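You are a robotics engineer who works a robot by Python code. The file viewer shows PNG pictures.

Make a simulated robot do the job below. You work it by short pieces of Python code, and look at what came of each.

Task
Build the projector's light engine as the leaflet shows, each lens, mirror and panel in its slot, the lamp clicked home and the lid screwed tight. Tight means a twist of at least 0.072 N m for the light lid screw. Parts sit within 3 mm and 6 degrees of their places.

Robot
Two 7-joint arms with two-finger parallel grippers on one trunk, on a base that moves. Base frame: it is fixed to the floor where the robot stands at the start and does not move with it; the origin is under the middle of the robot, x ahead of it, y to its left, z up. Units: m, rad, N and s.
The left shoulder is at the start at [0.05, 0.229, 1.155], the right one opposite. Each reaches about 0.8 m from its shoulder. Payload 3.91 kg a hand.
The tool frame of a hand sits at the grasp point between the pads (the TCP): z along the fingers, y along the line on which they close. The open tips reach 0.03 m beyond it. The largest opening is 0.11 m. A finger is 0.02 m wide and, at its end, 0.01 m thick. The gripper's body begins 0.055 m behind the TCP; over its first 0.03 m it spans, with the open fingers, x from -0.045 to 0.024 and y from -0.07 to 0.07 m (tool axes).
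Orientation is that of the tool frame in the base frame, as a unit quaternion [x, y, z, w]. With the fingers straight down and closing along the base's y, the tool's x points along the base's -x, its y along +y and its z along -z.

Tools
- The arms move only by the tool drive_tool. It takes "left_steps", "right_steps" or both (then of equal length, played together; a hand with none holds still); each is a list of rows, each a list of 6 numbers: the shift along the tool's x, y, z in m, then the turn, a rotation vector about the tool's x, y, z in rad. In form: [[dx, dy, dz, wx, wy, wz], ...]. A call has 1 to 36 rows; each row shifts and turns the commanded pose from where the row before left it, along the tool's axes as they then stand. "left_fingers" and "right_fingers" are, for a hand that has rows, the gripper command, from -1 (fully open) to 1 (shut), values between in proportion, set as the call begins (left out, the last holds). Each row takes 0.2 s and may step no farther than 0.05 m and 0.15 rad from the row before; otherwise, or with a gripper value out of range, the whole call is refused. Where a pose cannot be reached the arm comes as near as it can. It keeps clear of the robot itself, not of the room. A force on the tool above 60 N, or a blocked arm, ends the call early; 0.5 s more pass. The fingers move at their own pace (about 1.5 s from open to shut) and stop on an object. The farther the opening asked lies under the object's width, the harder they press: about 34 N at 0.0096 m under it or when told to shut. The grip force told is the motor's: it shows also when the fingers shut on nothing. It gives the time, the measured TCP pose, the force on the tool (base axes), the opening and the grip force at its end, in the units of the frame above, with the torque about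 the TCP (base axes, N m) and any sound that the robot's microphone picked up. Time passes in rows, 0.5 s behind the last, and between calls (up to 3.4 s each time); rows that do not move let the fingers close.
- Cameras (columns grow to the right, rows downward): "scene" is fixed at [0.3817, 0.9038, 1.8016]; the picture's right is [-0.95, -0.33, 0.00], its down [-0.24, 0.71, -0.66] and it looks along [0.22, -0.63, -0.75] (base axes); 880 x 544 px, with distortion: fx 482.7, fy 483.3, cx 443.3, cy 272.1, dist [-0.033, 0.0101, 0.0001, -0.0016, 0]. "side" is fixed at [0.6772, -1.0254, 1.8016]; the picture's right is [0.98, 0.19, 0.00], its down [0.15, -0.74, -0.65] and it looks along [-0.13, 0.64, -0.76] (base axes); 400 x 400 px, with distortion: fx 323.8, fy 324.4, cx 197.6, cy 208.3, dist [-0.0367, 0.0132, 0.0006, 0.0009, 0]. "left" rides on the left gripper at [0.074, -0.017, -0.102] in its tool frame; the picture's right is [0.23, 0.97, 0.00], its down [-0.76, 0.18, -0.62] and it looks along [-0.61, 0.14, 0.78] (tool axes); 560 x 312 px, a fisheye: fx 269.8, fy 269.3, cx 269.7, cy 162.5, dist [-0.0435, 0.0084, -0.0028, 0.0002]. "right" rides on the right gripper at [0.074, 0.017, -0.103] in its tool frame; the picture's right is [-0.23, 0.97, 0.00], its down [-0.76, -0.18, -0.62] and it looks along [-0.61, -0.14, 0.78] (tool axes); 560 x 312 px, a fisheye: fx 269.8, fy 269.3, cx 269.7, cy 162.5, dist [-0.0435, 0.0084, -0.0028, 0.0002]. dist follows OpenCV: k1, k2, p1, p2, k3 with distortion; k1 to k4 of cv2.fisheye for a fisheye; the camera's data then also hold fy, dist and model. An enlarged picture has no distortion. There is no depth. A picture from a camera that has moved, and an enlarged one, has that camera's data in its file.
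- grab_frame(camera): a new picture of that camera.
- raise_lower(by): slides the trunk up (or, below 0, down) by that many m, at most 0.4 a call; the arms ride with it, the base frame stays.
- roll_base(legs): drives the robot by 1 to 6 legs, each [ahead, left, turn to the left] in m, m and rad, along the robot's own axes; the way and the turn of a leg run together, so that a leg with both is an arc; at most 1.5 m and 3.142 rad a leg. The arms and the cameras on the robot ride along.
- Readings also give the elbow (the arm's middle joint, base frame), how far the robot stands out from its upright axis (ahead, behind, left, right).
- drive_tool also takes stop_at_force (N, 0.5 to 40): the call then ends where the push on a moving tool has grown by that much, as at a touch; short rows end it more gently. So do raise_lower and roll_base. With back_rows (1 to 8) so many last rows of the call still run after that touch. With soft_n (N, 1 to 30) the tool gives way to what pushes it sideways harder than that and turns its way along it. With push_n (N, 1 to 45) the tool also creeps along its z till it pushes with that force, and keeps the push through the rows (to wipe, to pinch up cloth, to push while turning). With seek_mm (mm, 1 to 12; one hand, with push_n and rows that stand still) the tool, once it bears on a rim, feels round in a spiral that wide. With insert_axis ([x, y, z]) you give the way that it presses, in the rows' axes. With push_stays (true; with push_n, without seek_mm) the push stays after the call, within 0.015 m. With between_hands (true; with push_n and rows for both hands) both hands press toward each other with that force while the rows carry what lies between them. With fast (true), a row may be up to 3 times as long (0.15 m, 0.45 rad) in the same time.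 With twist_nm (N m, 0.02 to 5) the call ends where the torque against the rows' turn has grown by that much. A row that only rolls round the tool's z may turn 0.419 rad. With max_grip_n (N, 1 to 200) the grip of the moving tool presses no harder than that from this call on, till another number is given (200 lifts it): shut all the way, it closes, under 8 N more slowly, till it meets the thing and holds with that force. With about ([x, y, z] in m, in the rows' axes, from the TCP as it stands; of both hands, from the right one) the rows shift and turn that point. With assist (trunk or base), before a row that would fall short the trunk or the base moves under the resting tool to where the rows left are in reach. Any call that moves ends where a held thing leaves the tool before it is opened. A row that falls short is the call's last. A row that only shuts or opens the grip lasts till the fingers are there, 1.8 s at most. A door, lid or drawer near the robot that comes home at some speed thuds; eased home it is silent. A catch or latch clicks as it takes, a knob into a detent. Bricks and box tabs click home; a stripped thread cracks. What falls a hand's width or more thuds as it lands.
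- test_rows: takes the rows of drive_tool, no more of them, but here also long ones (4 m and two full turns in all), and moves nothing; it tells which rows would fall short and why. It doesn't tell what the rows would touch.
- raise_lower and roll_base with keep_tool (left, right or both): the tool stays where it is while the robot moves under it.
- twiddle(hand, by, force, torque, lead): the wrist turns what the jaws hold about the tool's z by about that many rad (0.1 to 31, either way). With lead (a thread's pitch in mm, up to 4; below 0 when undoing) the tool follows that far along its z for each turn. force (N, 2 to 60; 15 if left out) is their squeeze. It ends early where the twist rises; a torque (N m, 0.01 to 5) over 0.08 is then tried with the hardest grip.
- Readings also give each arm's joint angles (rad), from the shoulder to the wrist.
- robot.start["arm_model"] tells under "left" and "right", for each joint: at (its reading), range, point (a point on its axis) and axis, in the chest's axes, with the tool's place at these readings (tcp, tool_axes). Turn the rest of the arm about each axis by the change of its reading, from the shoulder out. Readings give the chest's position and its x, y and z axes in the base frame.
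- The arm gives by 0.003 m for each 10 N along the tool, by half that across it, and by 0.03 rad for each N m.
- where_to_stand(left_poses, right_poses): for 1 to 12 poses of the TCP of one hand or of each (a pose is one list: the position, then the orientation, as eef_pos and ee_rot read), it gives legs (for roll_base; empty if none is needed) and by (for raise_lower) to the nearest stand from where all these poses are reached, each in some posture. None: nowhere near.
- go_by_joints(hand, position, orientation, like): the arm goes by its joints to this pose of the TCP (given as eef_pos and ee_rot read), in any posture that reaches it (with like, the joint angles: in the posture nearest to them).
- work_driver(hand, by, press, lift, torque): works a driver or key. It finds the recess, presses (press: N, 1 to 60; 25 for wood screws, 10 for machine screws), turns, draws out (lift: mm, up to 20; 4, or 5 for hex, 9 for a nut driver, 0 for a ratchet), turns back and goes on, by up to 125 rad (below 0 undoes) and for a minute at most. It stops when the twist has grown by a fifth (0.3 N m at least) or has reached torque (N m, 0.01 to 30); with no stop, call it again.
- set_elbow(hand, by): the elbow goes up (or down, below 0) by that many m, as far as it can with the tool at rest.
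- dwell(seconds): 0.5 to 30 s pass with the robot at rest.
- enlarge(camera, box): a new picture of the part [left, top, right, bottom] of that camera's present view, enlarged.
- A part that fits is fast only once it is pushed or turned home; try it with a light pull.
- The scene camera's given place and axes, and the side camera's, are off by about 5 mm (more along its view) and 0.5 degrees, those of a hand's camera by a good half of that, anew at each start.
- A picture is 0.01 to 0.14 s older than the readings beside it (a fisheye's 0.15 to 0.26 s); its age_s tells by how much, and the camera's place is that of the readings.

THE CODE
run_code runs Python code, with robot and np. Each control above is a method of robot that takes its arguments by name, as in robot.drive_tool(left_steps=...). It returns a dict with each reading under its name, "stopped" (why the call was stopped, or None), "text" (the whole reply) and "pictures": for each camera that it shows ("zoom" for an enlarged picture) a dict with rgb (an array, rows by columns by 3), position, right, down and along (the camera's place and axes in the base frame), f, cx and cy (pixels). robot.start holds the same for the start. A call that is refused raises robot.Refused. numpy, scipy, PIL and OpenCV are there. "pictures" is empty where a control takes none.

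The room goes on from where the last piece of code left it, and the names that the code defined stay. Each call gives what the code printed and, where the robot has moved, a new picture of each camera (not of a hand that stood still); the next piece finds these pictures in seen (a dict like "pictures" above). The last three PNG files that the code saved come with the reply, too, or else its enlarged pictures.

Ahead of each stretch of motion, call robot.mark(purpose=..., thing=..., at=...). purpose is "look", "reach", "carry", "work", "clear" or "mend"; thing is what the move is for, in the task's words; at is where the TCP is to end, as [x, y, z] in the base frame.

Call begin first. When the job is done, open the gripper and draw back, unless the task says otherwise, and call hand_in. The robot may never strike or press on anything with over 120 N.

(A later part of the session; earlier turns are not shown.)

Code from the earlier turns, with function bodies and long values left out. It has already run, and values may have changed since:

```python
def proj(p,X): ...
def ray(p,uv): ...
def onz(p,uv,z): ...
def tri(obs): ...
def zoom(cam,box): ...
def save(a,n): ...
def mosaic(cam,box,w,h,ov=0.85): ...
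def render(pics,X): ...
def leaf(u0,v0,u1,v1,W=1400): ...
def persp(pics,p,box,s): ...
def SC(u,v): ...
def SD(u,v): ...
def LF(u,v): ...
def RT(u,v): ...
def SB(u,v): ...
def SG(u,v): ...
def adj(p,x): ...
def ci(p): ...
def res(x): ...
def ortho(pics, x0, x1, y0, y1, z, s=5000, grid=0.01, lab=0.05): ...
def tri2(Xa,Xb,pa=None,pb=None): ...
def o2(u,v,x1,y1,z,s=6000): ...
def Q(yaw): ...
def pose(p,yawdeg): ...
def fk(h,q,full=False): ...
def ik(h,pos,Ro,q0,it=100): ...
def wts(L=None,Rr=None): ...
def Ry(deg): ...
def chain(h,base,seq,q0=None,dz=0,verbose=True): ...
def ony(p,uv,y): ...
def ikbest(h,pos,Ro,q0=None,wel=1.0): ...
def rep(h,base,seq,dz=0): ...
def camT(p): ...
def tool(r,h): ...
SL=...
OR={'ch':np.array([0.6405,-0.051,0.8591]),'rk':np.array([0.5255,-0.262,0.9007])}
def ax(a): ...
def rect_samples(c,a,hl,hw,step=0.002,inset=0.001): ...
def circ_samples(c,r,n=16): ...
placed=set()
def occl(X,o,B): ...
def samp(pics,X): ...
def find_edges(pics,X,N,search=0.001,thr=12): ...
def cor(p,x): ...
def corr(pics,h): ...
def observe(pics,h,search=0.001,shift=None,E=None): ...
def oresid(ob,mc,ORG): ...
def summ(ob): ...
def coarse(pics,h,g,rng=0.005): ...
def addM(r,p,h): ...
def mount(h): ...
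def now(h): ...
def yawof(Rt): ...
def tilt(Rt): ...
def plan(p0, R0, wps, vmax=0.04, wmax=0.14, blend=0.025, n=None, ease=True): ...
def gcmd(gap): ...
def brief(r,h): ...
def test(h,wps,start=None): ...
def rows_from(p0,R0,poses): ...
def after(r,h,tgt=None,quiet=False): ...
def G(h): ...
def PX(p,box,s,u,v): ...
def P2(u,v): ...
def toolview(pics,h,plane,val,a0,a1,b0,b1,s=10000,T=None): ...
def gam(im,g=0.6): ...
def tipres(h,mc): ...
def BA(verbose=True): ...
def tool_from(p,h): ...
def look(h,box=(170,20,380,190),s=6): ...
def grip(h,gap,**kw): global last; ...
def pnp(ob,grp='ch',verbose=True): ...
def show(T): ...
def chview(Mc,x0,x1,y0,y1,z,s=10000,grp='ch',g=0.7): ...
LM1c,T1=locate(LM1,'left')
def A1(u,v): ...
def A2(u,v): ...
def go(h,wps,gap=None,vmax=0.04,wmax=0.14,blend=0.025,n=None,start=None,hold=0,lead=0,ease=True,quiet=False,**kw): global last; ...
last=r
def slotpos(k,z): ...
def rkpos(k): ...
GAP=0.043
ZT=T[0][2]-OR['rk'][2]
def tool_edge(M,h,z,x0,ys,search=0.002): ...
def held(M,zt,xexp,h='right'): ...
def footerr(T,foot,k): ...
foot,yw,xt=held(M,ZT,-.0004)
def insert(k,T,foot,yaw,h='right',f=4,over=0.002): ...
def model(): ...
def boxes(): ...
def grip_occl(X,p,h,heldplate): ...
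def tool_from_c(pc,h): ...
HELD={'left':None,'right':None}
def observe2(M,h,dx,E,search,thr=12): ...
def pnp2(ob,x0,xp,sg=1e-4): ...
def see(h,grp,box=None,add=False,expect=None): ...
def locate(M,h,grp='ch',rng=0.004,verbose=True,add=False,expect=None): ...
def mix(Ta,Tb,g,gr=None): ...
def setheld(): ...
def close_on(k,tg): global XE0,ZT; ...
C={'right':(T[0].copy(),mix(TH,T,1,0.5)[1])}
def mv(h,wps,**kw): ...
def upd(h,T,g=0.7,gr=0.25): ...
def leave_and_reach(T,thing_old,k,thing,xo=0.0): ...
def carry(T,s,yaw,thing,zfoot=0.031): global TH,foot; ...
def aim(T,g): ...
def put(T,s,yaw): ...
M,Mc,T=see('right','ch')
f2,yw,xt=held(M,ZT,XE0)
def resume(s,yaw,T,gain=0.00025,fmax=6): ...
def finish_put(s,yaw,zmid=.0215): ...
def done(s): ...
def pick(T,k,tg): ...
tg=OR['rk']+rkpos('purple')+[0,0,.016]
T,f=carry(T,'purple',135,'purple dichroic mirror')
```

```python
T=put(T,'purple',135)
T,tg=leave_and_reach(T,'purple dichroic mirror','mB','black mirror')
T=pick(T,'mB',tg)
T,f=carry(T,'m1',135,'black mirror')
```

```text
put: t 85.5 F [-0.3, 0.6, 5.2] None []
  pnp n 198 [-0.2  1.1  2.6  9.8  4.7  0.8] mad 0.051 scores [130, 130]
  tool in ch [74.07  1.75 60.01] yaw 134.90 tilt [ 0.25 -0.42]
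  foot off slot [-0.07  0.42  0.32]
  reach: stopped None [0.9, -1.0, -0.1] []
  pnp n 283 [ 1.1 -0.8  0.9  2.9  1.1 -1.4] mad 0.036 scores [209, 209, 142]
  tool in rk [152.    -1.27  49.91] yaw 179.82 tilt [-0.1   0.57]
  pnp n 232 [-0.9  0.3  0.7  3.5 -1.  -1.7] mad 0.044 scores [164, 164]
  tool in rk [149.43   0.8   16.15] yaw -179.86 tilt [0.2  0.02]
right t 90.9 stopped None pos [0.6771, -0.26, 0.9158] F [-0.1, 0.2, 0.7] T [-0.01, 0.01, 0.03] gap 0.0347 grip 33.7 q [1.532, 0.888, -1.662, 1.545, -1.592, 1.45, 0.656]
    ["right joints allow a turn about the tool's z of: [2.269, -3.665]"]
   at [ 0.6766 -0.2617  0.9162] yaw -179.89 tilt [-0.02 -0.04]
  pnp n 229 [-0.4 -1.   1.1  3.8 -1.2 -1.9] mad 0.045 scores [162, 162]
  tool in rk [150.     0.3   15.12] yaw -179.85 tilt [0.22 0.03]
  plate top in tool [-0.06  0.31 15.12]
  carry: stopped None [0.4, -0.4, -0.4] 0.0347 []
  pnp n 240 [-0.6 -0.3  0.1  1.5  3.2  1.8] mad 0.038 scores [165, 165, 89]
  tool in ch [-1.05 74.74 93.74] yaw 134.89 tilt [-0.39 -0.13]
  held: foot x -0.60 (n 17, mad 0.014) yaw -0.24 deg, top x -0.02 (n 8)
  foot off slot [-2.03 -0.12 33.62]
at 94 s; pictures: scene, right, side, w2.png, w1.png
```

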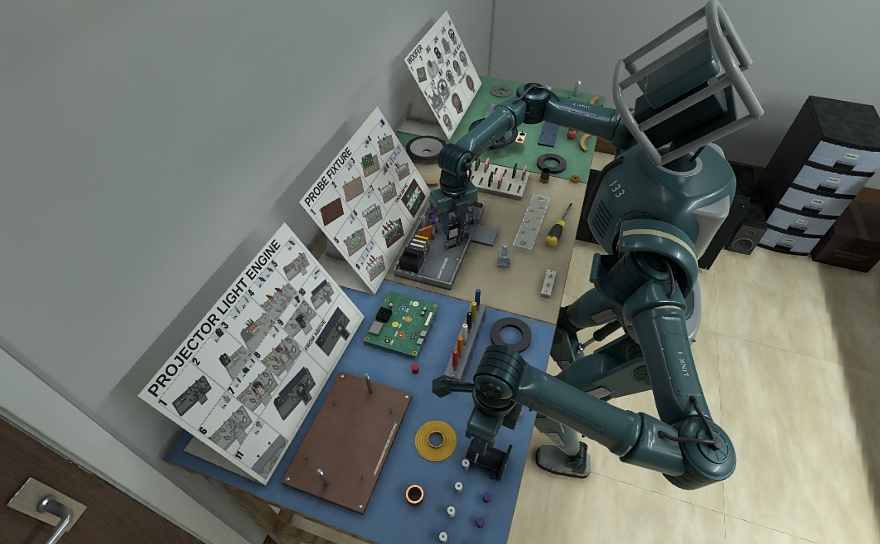

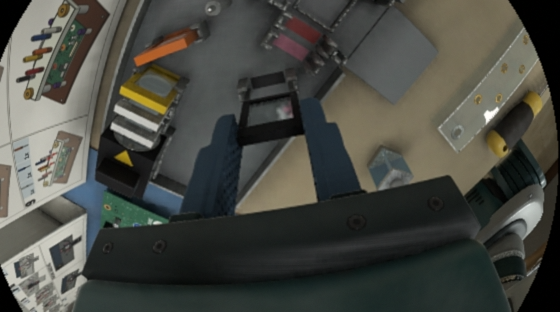

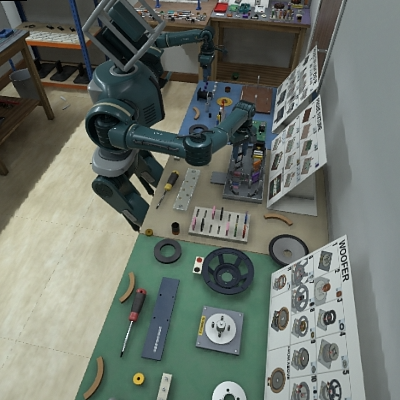

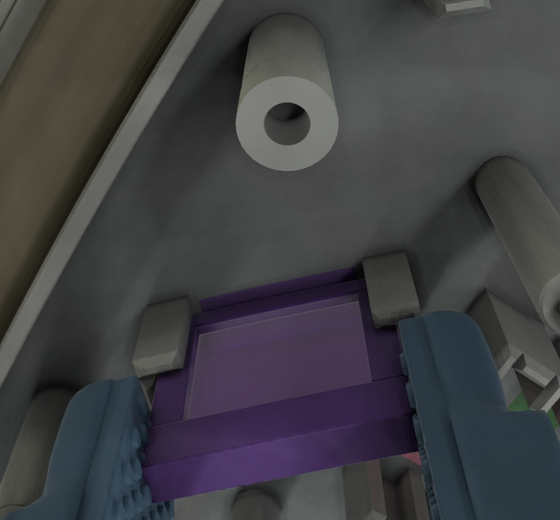

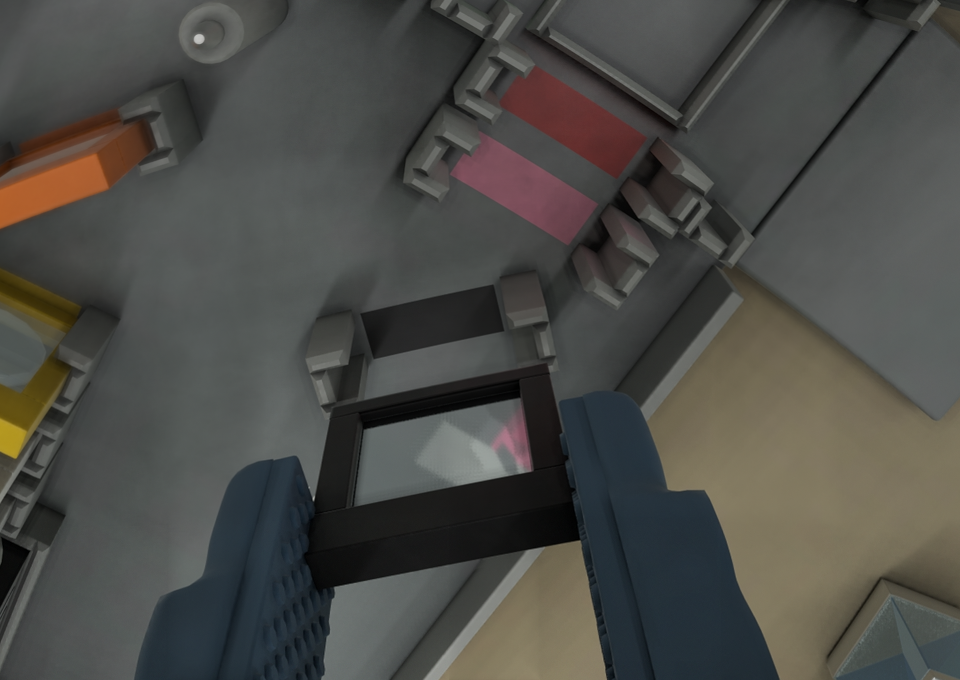

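```python
T=put(T,'m1',135)
T,tg=leave_and_reach(T,'black mirror','mA','second black mirror')
T=pick(T,'mA',tg)
T,f=carry(T,'m3',135,'second black mirror')
```

```text
put: t 96.0 F [-2.1, -1.4, 6.0] None []
  pnp n 184 [-0.9  0.   2.2  2.2  2.6  0.1] mad 0.035 scores [139, 139]
  tool in ch [ 0.59 75.04 60.9 ] yaw 135.04 tilt [ 0.02 -0.01]
  foot off slot [0.04 0.31 0.78]
  reach: stopped None [0.1, -0.2, 0.6] []
  pnp n 316 [ 0.3 -0.2  1.8  0.3  1.7 -0.5] mad 0.055 scores [234, 234]
  tool in rk [89.85 -1.55 49.72] yaw 179.90 tilt [0.22 0.42]
  pnp n 232 [-0.6 -1.9  2.3  1.2  2.3  1.6] mad 0.060 scores [168, 168]
  tool in rk [90.22  1.05 13.89] yaw 179.75 tilt [0.33 0.36]
right t 102.0 stopped None pos [0.6169, -0.2614, 0.9142] F [-1.2, -1.3, 0.4] T [-0.06, 0.05, 0.02] gap 0.035 grip 34.0 q [1.511, 1.038, -1.651, 1.817, -1.63, 1.452, 0.778]
    ["right joints allow a turn about the tool's z of: [2.094, -3.665]"]
   at [ 0.6175 -0.2605  0.916 ] yaw -179.78 tilt [-0.04  0.04]
  pnp n 232 [-0.1 -1.2  2.5  3.3  1.8  1.4] mad 0.064 scores [168, 168]
  tool in rk [90.02  1.03 13.83] yaw -179.77 tilt [ 0.11 -0.13]
  plate top in tool [-0.05  0.99 13.83]
  carry: stopped None [0.3, 0.6, -0.6] 0.035 []
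  pnp n 147 [-1.1  0.1  1.   3.3  6.9  3.7] mad 0.038 scores [112, 112]
  tool in ch [ 76.31 -75.62  91.1 ] yaw 135.19 tilt [-0.23 -0.03]
  held: foot x -0.09 (n 17, mad 0.017) yaw 0.16 deg, top x 0.52 (n 8)
  foot off slot [ 0.87 -0.73 32.27]
at 105 s; pictures: scene, right, side, w2.png, w1.png
```

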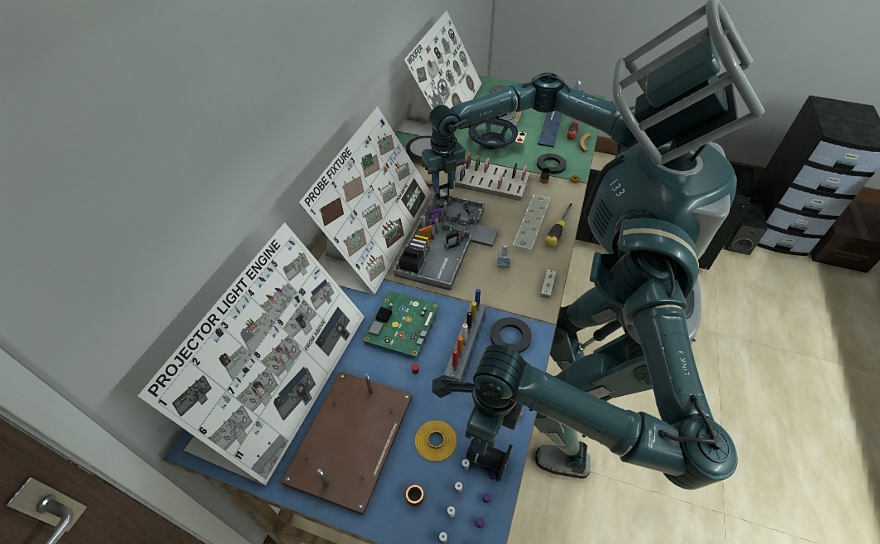

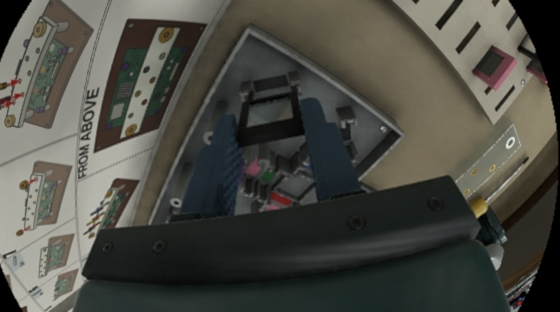

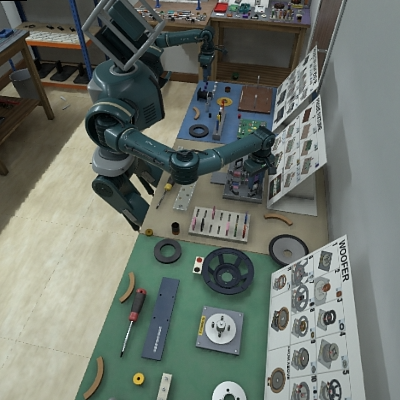

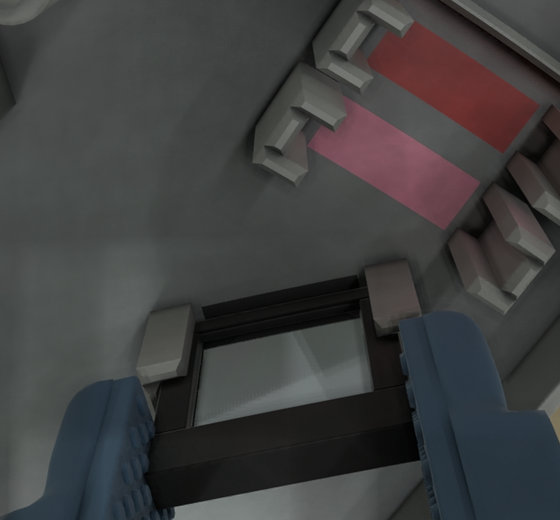

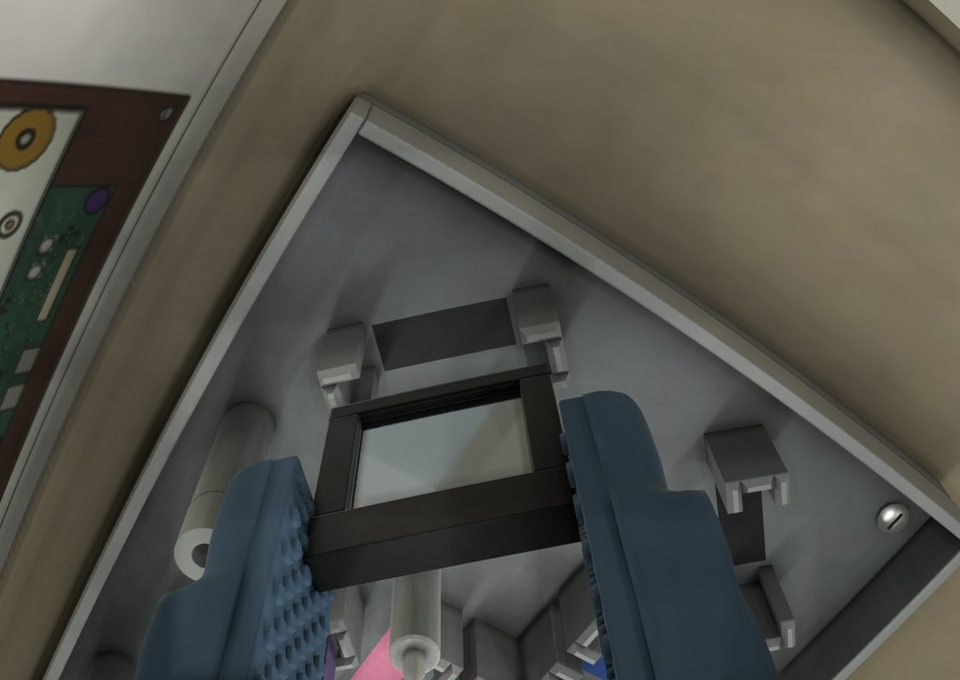

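```python
T=put(T,'m3',135)
T,tg=leave_and_reach(T,'second black mirror','mC','third black mirror')
T=pick(T,'mC',tg)
T,f=carry(T,'m2',225,'third black mirror')
```

```text
put: t 106.9 F [0.4, 0.2, -0.3] stopped in row 9 (ri []
  pnp n 119 [-0.2 -0.1  2.6  5.8  7.8  4.2] mad 0.049 scores [84, 84]
  tool in ch [ 74.96 -74.01  59.3 ] yaw 135.28 tilt [-0.19 -0.19]
  foot off slot [-0.44  0.71  0.47]
  reach: stopped None [-0.2, -0.2, -0.1] []
  pnp n 321 [-1.3 -1.8  1.3  2.9  0.2  1.1] mad 0.069 scores [222, 222]
  tool in rk [ 29.21 -64.98  50.71] yaw -179.95 tilt [0.22 0.34]
  pnp n 256 [-0.6 -0.7  1.5  1.5 -0.3  0.2] mad 0.063 scores [191, 191]
  tool in rk [ 30.45 -64.54  15.07] yaw -179.98 tilt [0.2  0.36]
right t 112.1 stopped None pos [0.5563, -0.3254, 0.9156] F [-0.2, 0.5, -0.6] T [0.0, -0.02, 0.01] gap 0.0351 grip 33.6 q [1.44, 1.33, -1.595, 1.991, -1.658, 1.44, 0.667]
    ["right joints allow a turn about the tool's z of: [2.269, -3.665]"]
   at [ 0.5578 -0.3268  0.9162] yaw -179.96 tilt [0.13 0.37]
  pnp n 259 [-0.7 -0.8  2.3  2.6 -0.1  0. ] mad 0.062 scores [192, 192]
  tool in rk [ 30.22 -64.41  14.38] yaw -179.96 tilt [0.28 0.34]
  plate top in tool [-0.29 -0.32 14.38]
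  carry: stopped None [0.4, -0.7, -0.5] 0.0351 []
  pnp n 383 [ 0.3 -0.4 -0.7  2.2  4.1 -1.8] mad 0.075 scores [217, 215, 176]
  tool in ch [ -0.52 -75.14  91.71] yaw -134.79 tilt [ 0.51 -0.01]
  held: foot x -0.88 (n 17, mad 0.018) yaw -0.19 deg, top x -0.23 (n 8)
  foot off slot [-0.47 -0.92 32.32]
at 115 s; pictures: scene, right, side, w2.png, w1.png
```

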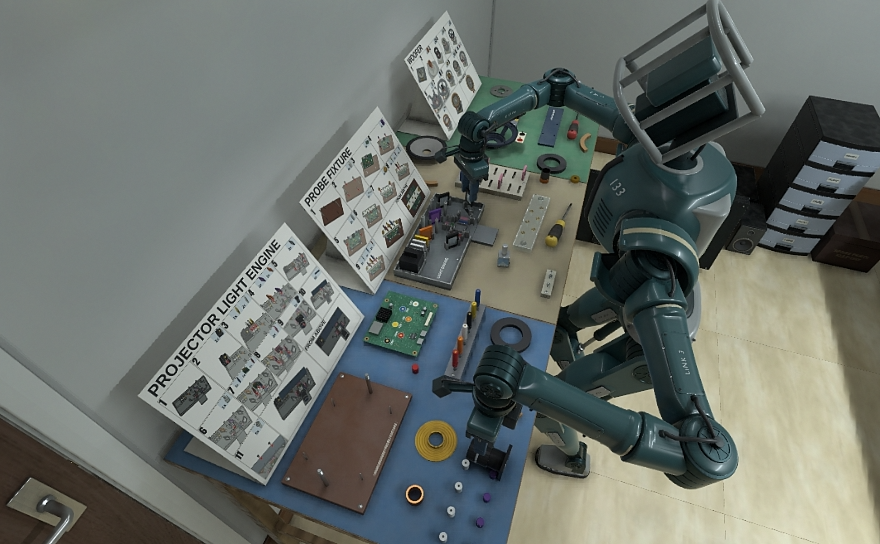

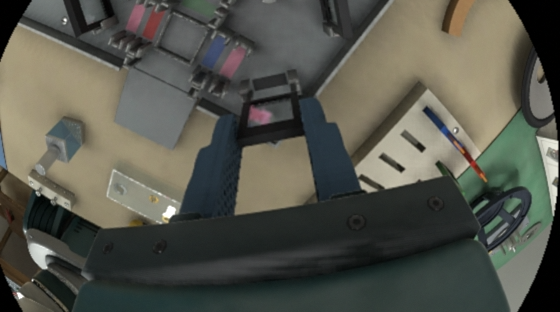

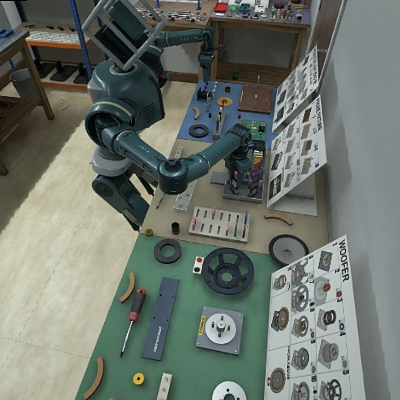

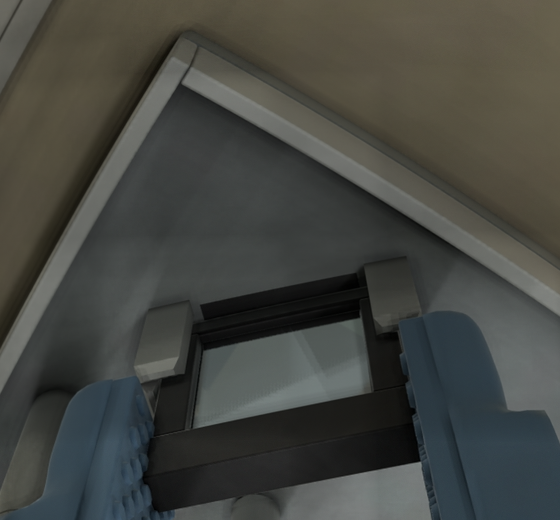

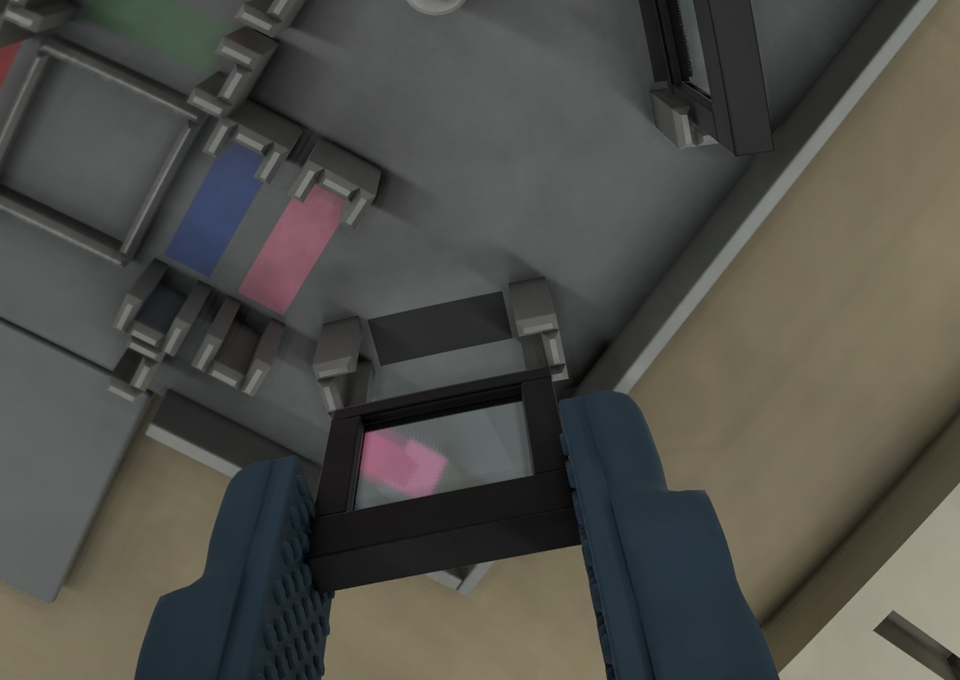

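```python
T=put(T,'m2',225)
M,Mc,T=see('right','ch',box=[0,0,430,210])
print(OR['ch'])
save(np.hstack([chview(Mc,-.18,-.10,.04,.12,0.029,8000),chview(Mc,-.18,-.10,.04,.12,0.061,8000)]),'w1.png')
save(np.vstack([chview(LM1c,-.04,.025,-.04,.04,0.0,10000),chview(Mc,-.04,.025,-.04,.04,0.0,10000)]),'w3.png')
```

```text
put: t 117.1 F [-0.2, -0.4, 0.2] stopped in row 9 (ri []
  pnp n 312 [-0.3 -0.3  1.   2.7  2.  -1.7] mad 0.069 scores [185, 184]
  tool in ch [  0.51 -74.45  60.58] yaw -134.80 tilt [-0.05  0.25]
  foot off slot [-0.01  0.04  1.2 ]
  pnp n 304 [-0.2 -0.3  1.2  3.3  0.8 -0.7] mad 0.061 scores [186, 186]
  tool in ch [  0.36 -74.47  60.42] yaw -134.89 tilt [-0.03  0.29]
[ 0.6467521  -0.04861418  0.85968722]
at 117 s; pictures: scene, right, side, w2.png, w1.png, w3.png
```

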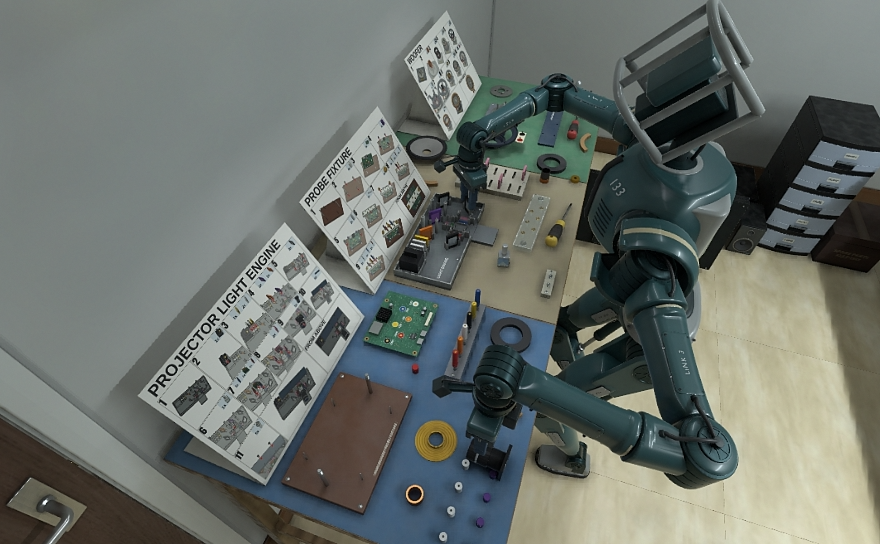

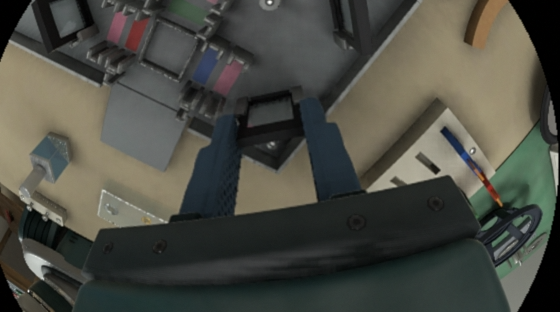

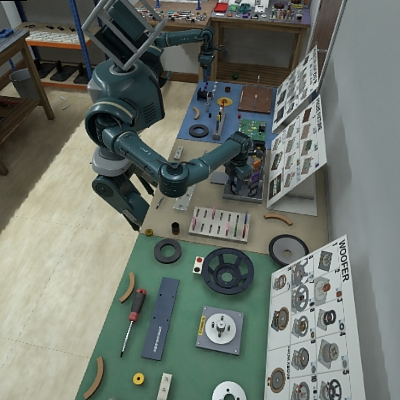

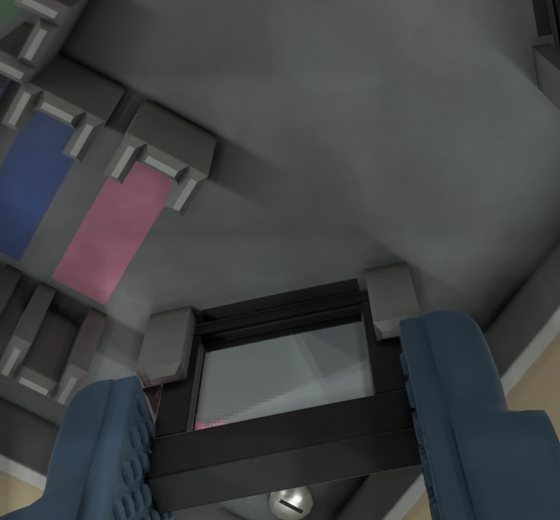

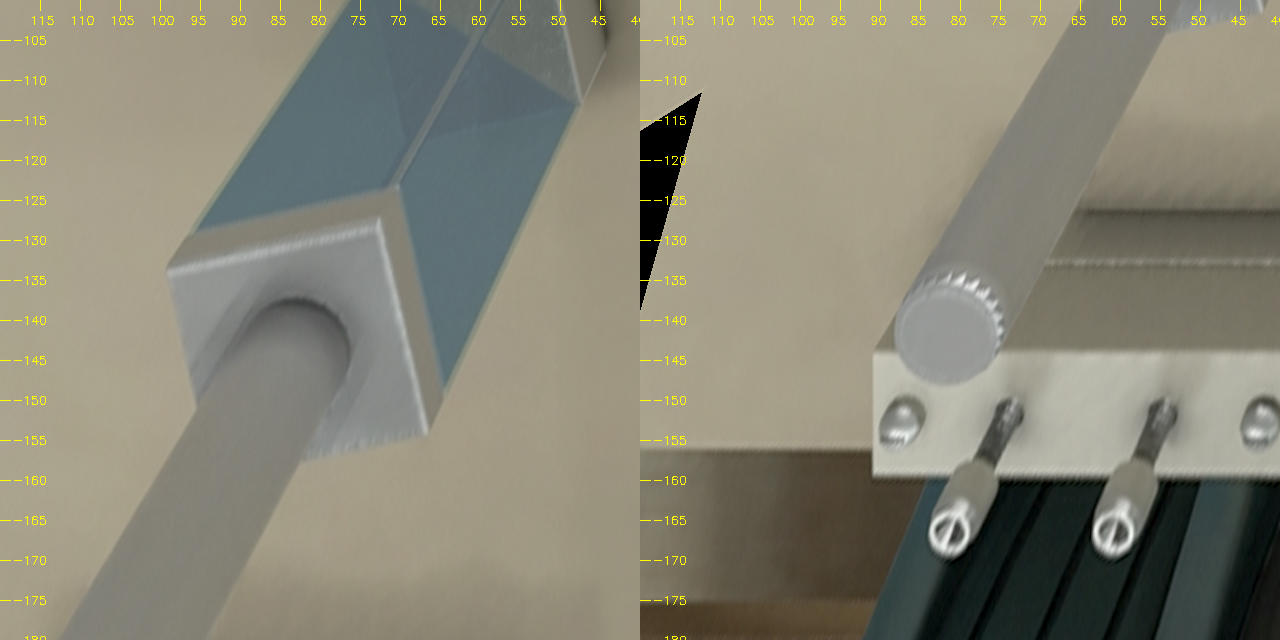

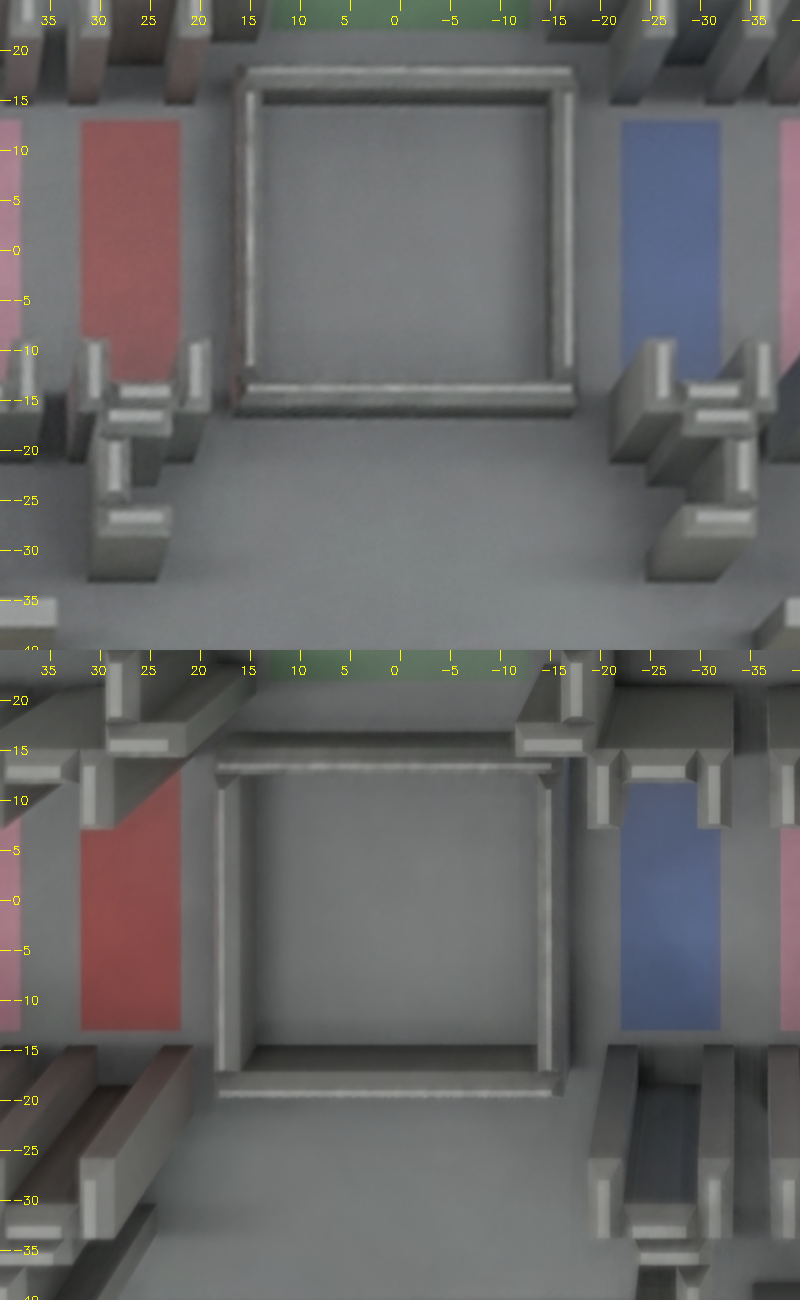

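```python
pr=np.array([.5028,.0342,.925]);Rp=Ry(192.5)
test('right',[(T[0]+[0,0,.07],T[1]),(pr+[0,0,.07],Rp),(pr,Rp),(pr+[0,0,.08],Rp),(OR['ch']+[0,0,.15],Ry(180)),(OR['ch']+[0,0,.07],Ry(180))],start=T)
robot.mark(purpose='clear',thing='third black mirror',at=[float(v) for v in T[0]])
r=robot.drive_tool(right_steps=[[0.]*6],right_fingers=gcmd(GAP))
robot.mark(purpose='reach',thing='prism',at=[float(v) for v in pr])
p,Rc=C['right']
mv('right',[(np.array([p[0],p[1],.988]),Rc),(pr+[0,0,.066],Rp),(pr+[0,0,.04],Rp)],vmax=0.04,blend=0.02,hold=2)
M,Mc,T=see('right','ch',box=[0,0,430,170],expect=pr+[0,0,.04])
save(np.hstack([chview(Mc,-.17,-.115,.055,.11,z,10000) for z in (0.029,0.0597)]),'w1.png')
```

```text
every row is in reach
right t 120.0 stopped None pos [0.5045, 0.0353, 0.9641] F [-0.5, 0.2, -0.5] T [0.0, -0.01, 0.02] gap 0.0426 grip 0.1 q [1.583, 0.274, -1.587, 1.981, -1.571, 1.555, 1.485]
    ["right joints allow a turn about the tool's z of: [1.396, -4.363]"]
   at [0.5023 0.035  0.9669] yaw -167.45 tilt [0.18 0.03] err mm [-0.49  0.82  1.92] rot mrad [ 0.5 -3.2  0.8]
  pnp n 158 [-1.1 -1.6  1.7  3.7  1.7  0.6] mad 0.035 scores [135, 135]
  tool in ch [-143.8    84.48  104.64] yaw -167.42 tilt [ 0.4  -0.07]
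at 120 s; pictures: scene, right, side, w1.png
```

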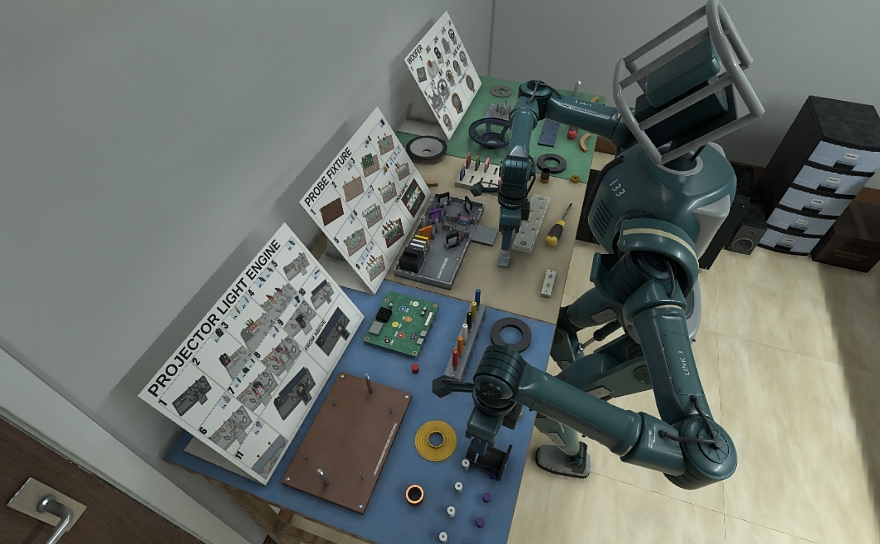

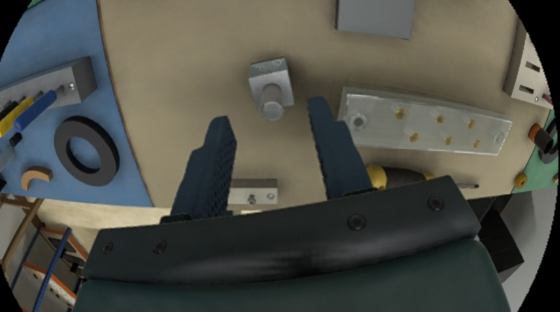

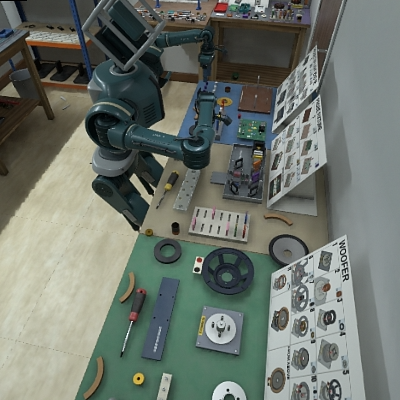

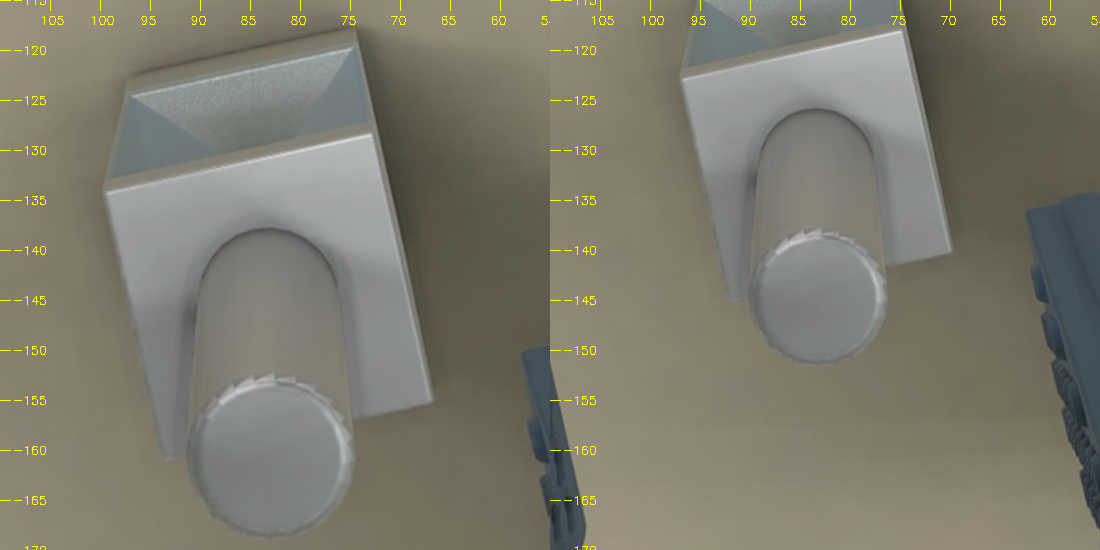

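```python
upd('right',T,0.7)
pr=OR['ch']+[-.1447,.0831,.0653];Rp=Ry(192.6)
mv('right',[(pr,Rp)],vmax=0.02,blend=0.006,hold=2,gap=0.028)
M=mosaic('right',[200,30,350,170],90,90)
ZC=.0653-.029
save(np.hstack([gam(toolview(M,'right','z',z,-.03,.03,-.025,.025)) for z in (ZC,.0653-.0597)]),'w1.png')
```

```text
right t 121.1 stopped None pos [0.5031, 0.034, 0.9252] F [0.0, -0.6, -0.5] T [0.0, 0.02, -0.03] gap 0.0277 grip 0.1 q [1.513, 0.278, -1.651, 1.97, -1.655, 1.499, 1.478]
    ["right joints allow a turn about the tool's z of: [1.571, -4.363]"]
   at [0.5041 0.0339 0.9272] yaw -167.42 tilt [-0.28  0.22] err mm [ 2.03 -0.57  2.26] rot mrad [ 3.9  4.9 -0.4]
at 121 s; pictures: scene, right, side, w1.png
```

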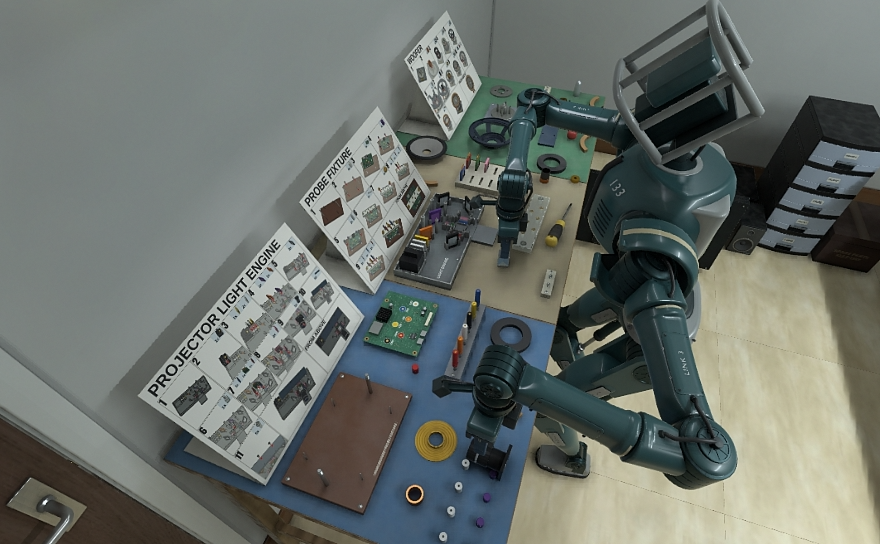

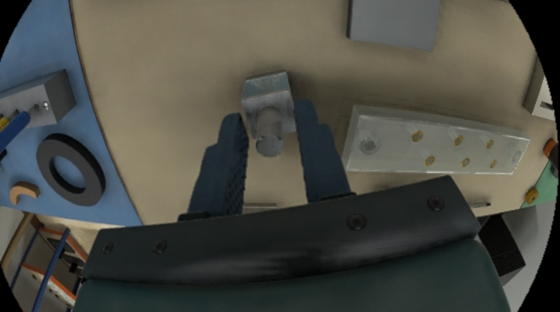

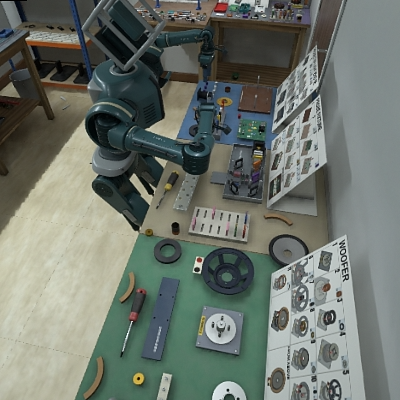

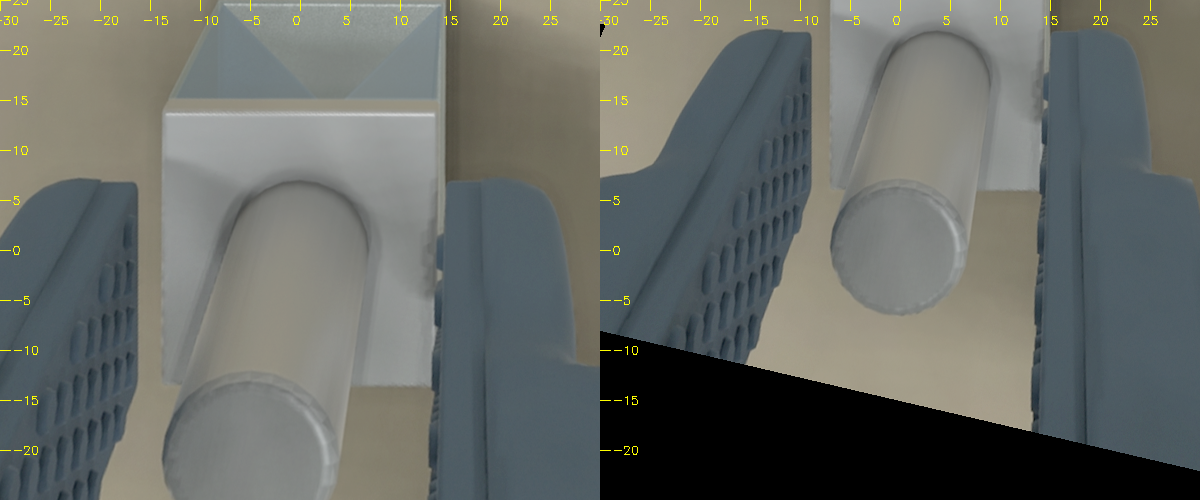

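```python
r=grip('right',0.0);assert 0.011<r['right_finger_gap']<0.015
foot=np.array([0,0,.075]);SL['prism']=(0,0,0)
HELD['right']=[(np.array([0,0,.055]),0,np.array([.015,.015,.021])),(np.array([0,0,.02]),0,np.array([.008,.008,.016]))]
o=OR['ch'];Rm=Ry(180);TH=(o+[0,0,.018]-Rm@foot,Rm)
del SL['prism']
robot.mark(purpose='carry',thing='prism',at=[float(v) for v in o+[0,0,.075]])
p,Rc=C['right']
mv('right',[(p+[0,0,.075],Rc),(o+[0,0,.068]-Rm@foot,Rm),TH],vmax=0.035,blend=0.02,hold=2)
M,Mc,T=see('right','ch',expect=TH[0]);upd('right',T,0.0)
print(((T[0]+T[1]@foot-o)*1000).round(2))
save(np.hstack([gam(toolview(M,'right','z',z,-.03,.03,-.025,.025)) for z in (ZC,.075)]),'w1.png')
save(persp(M,G('right'),[160,0,400,170],4),'w2.png')
```

```text
right t 121.9 stopped None pos [0.5034, 0.034, 0.9254] F [0.1, 0.6, 0.8] T [-0.01, -0.01, 0.01] gap 0.0129 grip 34.1 q [1.513, 0.278, -1.651, 1.97, -1.655, 1.499, 1.477]
    ["right joints allow a turn about the tool's z of: [1.571, -4.363]"]
   at [0.5043 0.0339 0.9274] yaw -167.43 tilt [-0.26  0.23]
right t 124.4 stopped None pos [0.6478, -0.0497, 0.9522] F [0.5, -0.2, -0.4] T [0.0, 0.01, -0.02] gap 0.0129 grip 33.7 q [1.539, 0.447, -1.574, 1.597, -1.595, 1.552, 1.145]
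    ["right joints allow a turn about the tool's z of: [1.745, -4.014]"]
   at [ 0.6481 -0.0495  0.9539] yaw -179.83 tilt [-0.09  0.34] err mm [ 1.38 -0.92  1.2 ] rot mrad [6.  1.6 2.9]
  pnp n 511 [-0.1 -0.6  1.4 -1.9  1.5 -0.1] mad 0.087 scores [285, 285]
  tool in ch [ 0.74 -0.91 92.9 ] yaw -179.77 tilt [-0.21  0.31]
[ 0.47 -0.5  17.9 ]
at 124 s; pictures: scene, right, side, w1.png, w2.png
```

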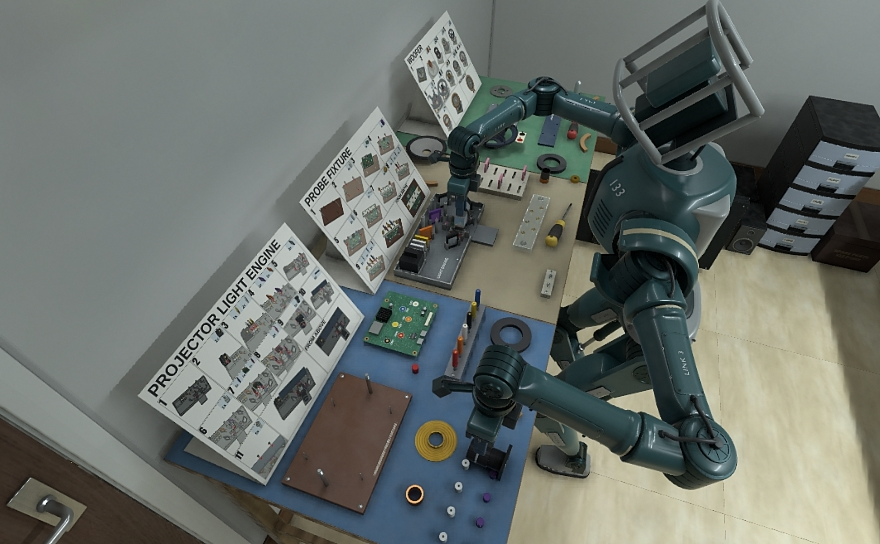

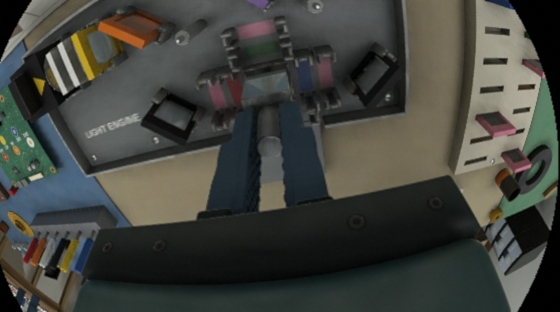

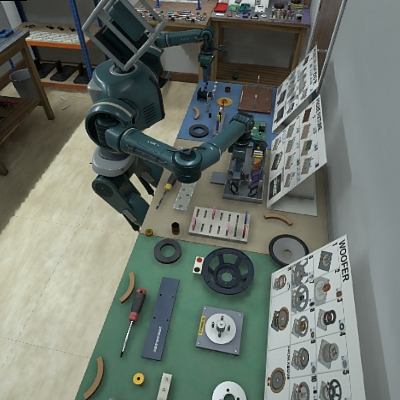

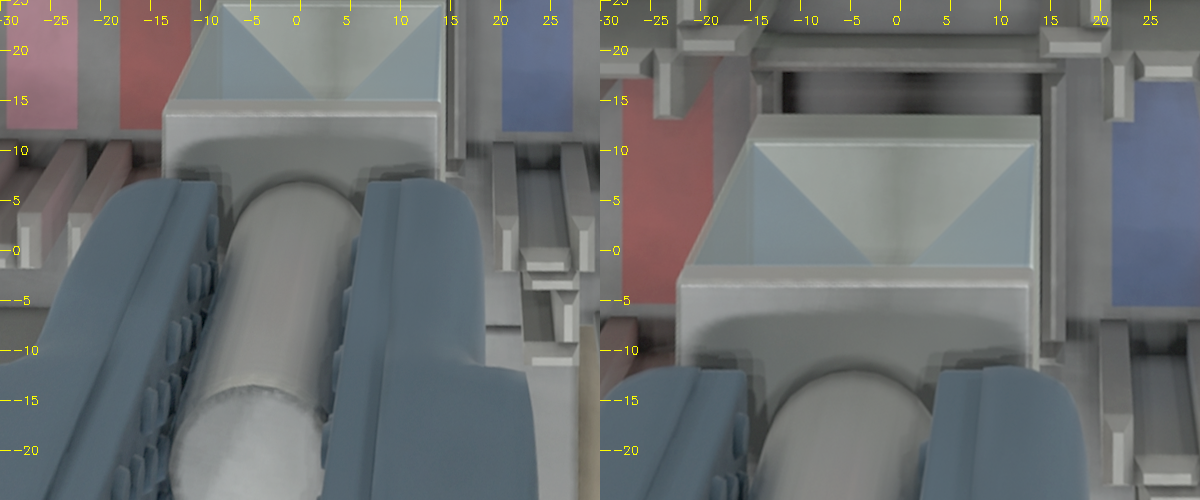

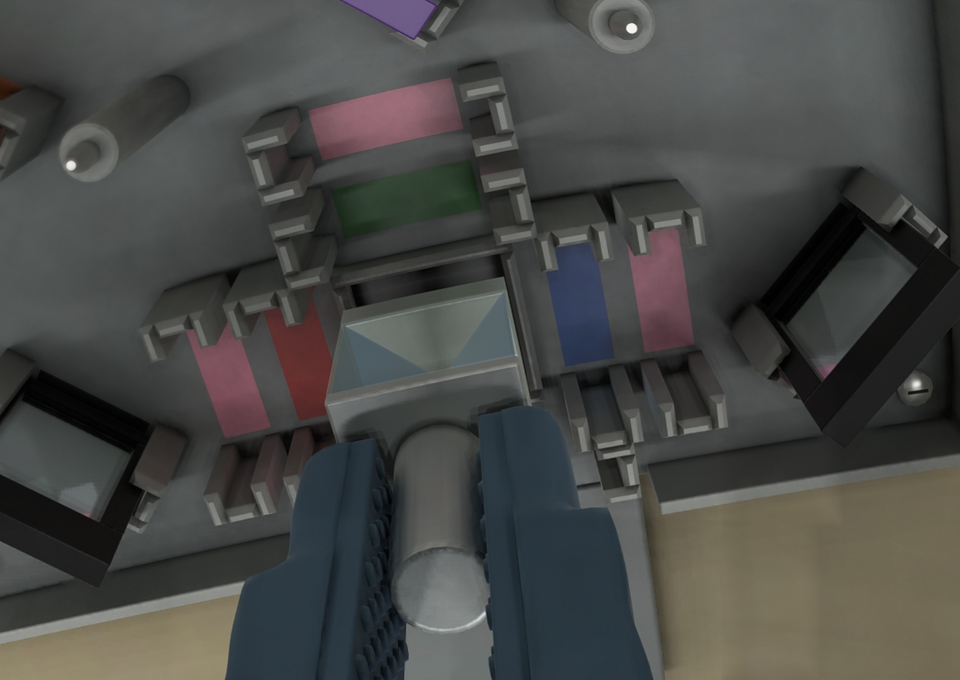

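```python
foot=np.array([0,0,.074]);aim(T,0.65)
robot.mark(purpose='carry',thing='prism',at=[float(v) for v in o+[0,0,.074]])
r=mv('right',[(o+[0,0,.012]-Rm@foot,Rm),(o+[0,0,-.002]-Rm@foot,Rm)],vmax=0.005,ease=False,stop_at_force=6.5,hold=2)
M,Mc,T=see('right','ch');print(((T[0]+T[1]@foot-o)*1000).round(2));upd('right',T,1,.2)
save(persp(M,G('right'),[200,20,340,150],5),'w2.png')
```

```text
right t 126.3 stopped stopped in row 7 (right hand): the force on the tool changed by as much as was asked; the commanded pose now lies on the row's line, as far along as the tool got pos [0.6472, -0.0489, 0.9346] F [0.2, -0.2, 1.6] T [0.01, 0.0, 0.0] gap 0.0129 grip 34.2 q [1.524, 0.445, -1.609, 1.593, -1.609, 1.51, 1.145]
    ["right joints allow a turn about the tool's z of: [1.745, -4.014]", "stopped in row 7 (right hand): the force on the tool changed by as much as was asked; the commanded pose now lies on the row's line, as far along as the tool got"]
   at [ 0.6464 -0.0502  0.9367] yaw -179.82 tilt [-0.15  0.36] err mm [-0.32 -1.62  4.97] rot mrad [6.2 2.6 3.2]
  pnp n 484 [-1.4 -1.8  1.  -3.8  2.8  1.4] mad 0.074 scores [290, 288]
  tool in ch [ 0.23 -0.71 75.36] yaw -179.78 tilt [-0.4   0.24]
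[-0.29 -0.4   1.36]
at 126 s; pictures: scene, right, side, w2.png
```

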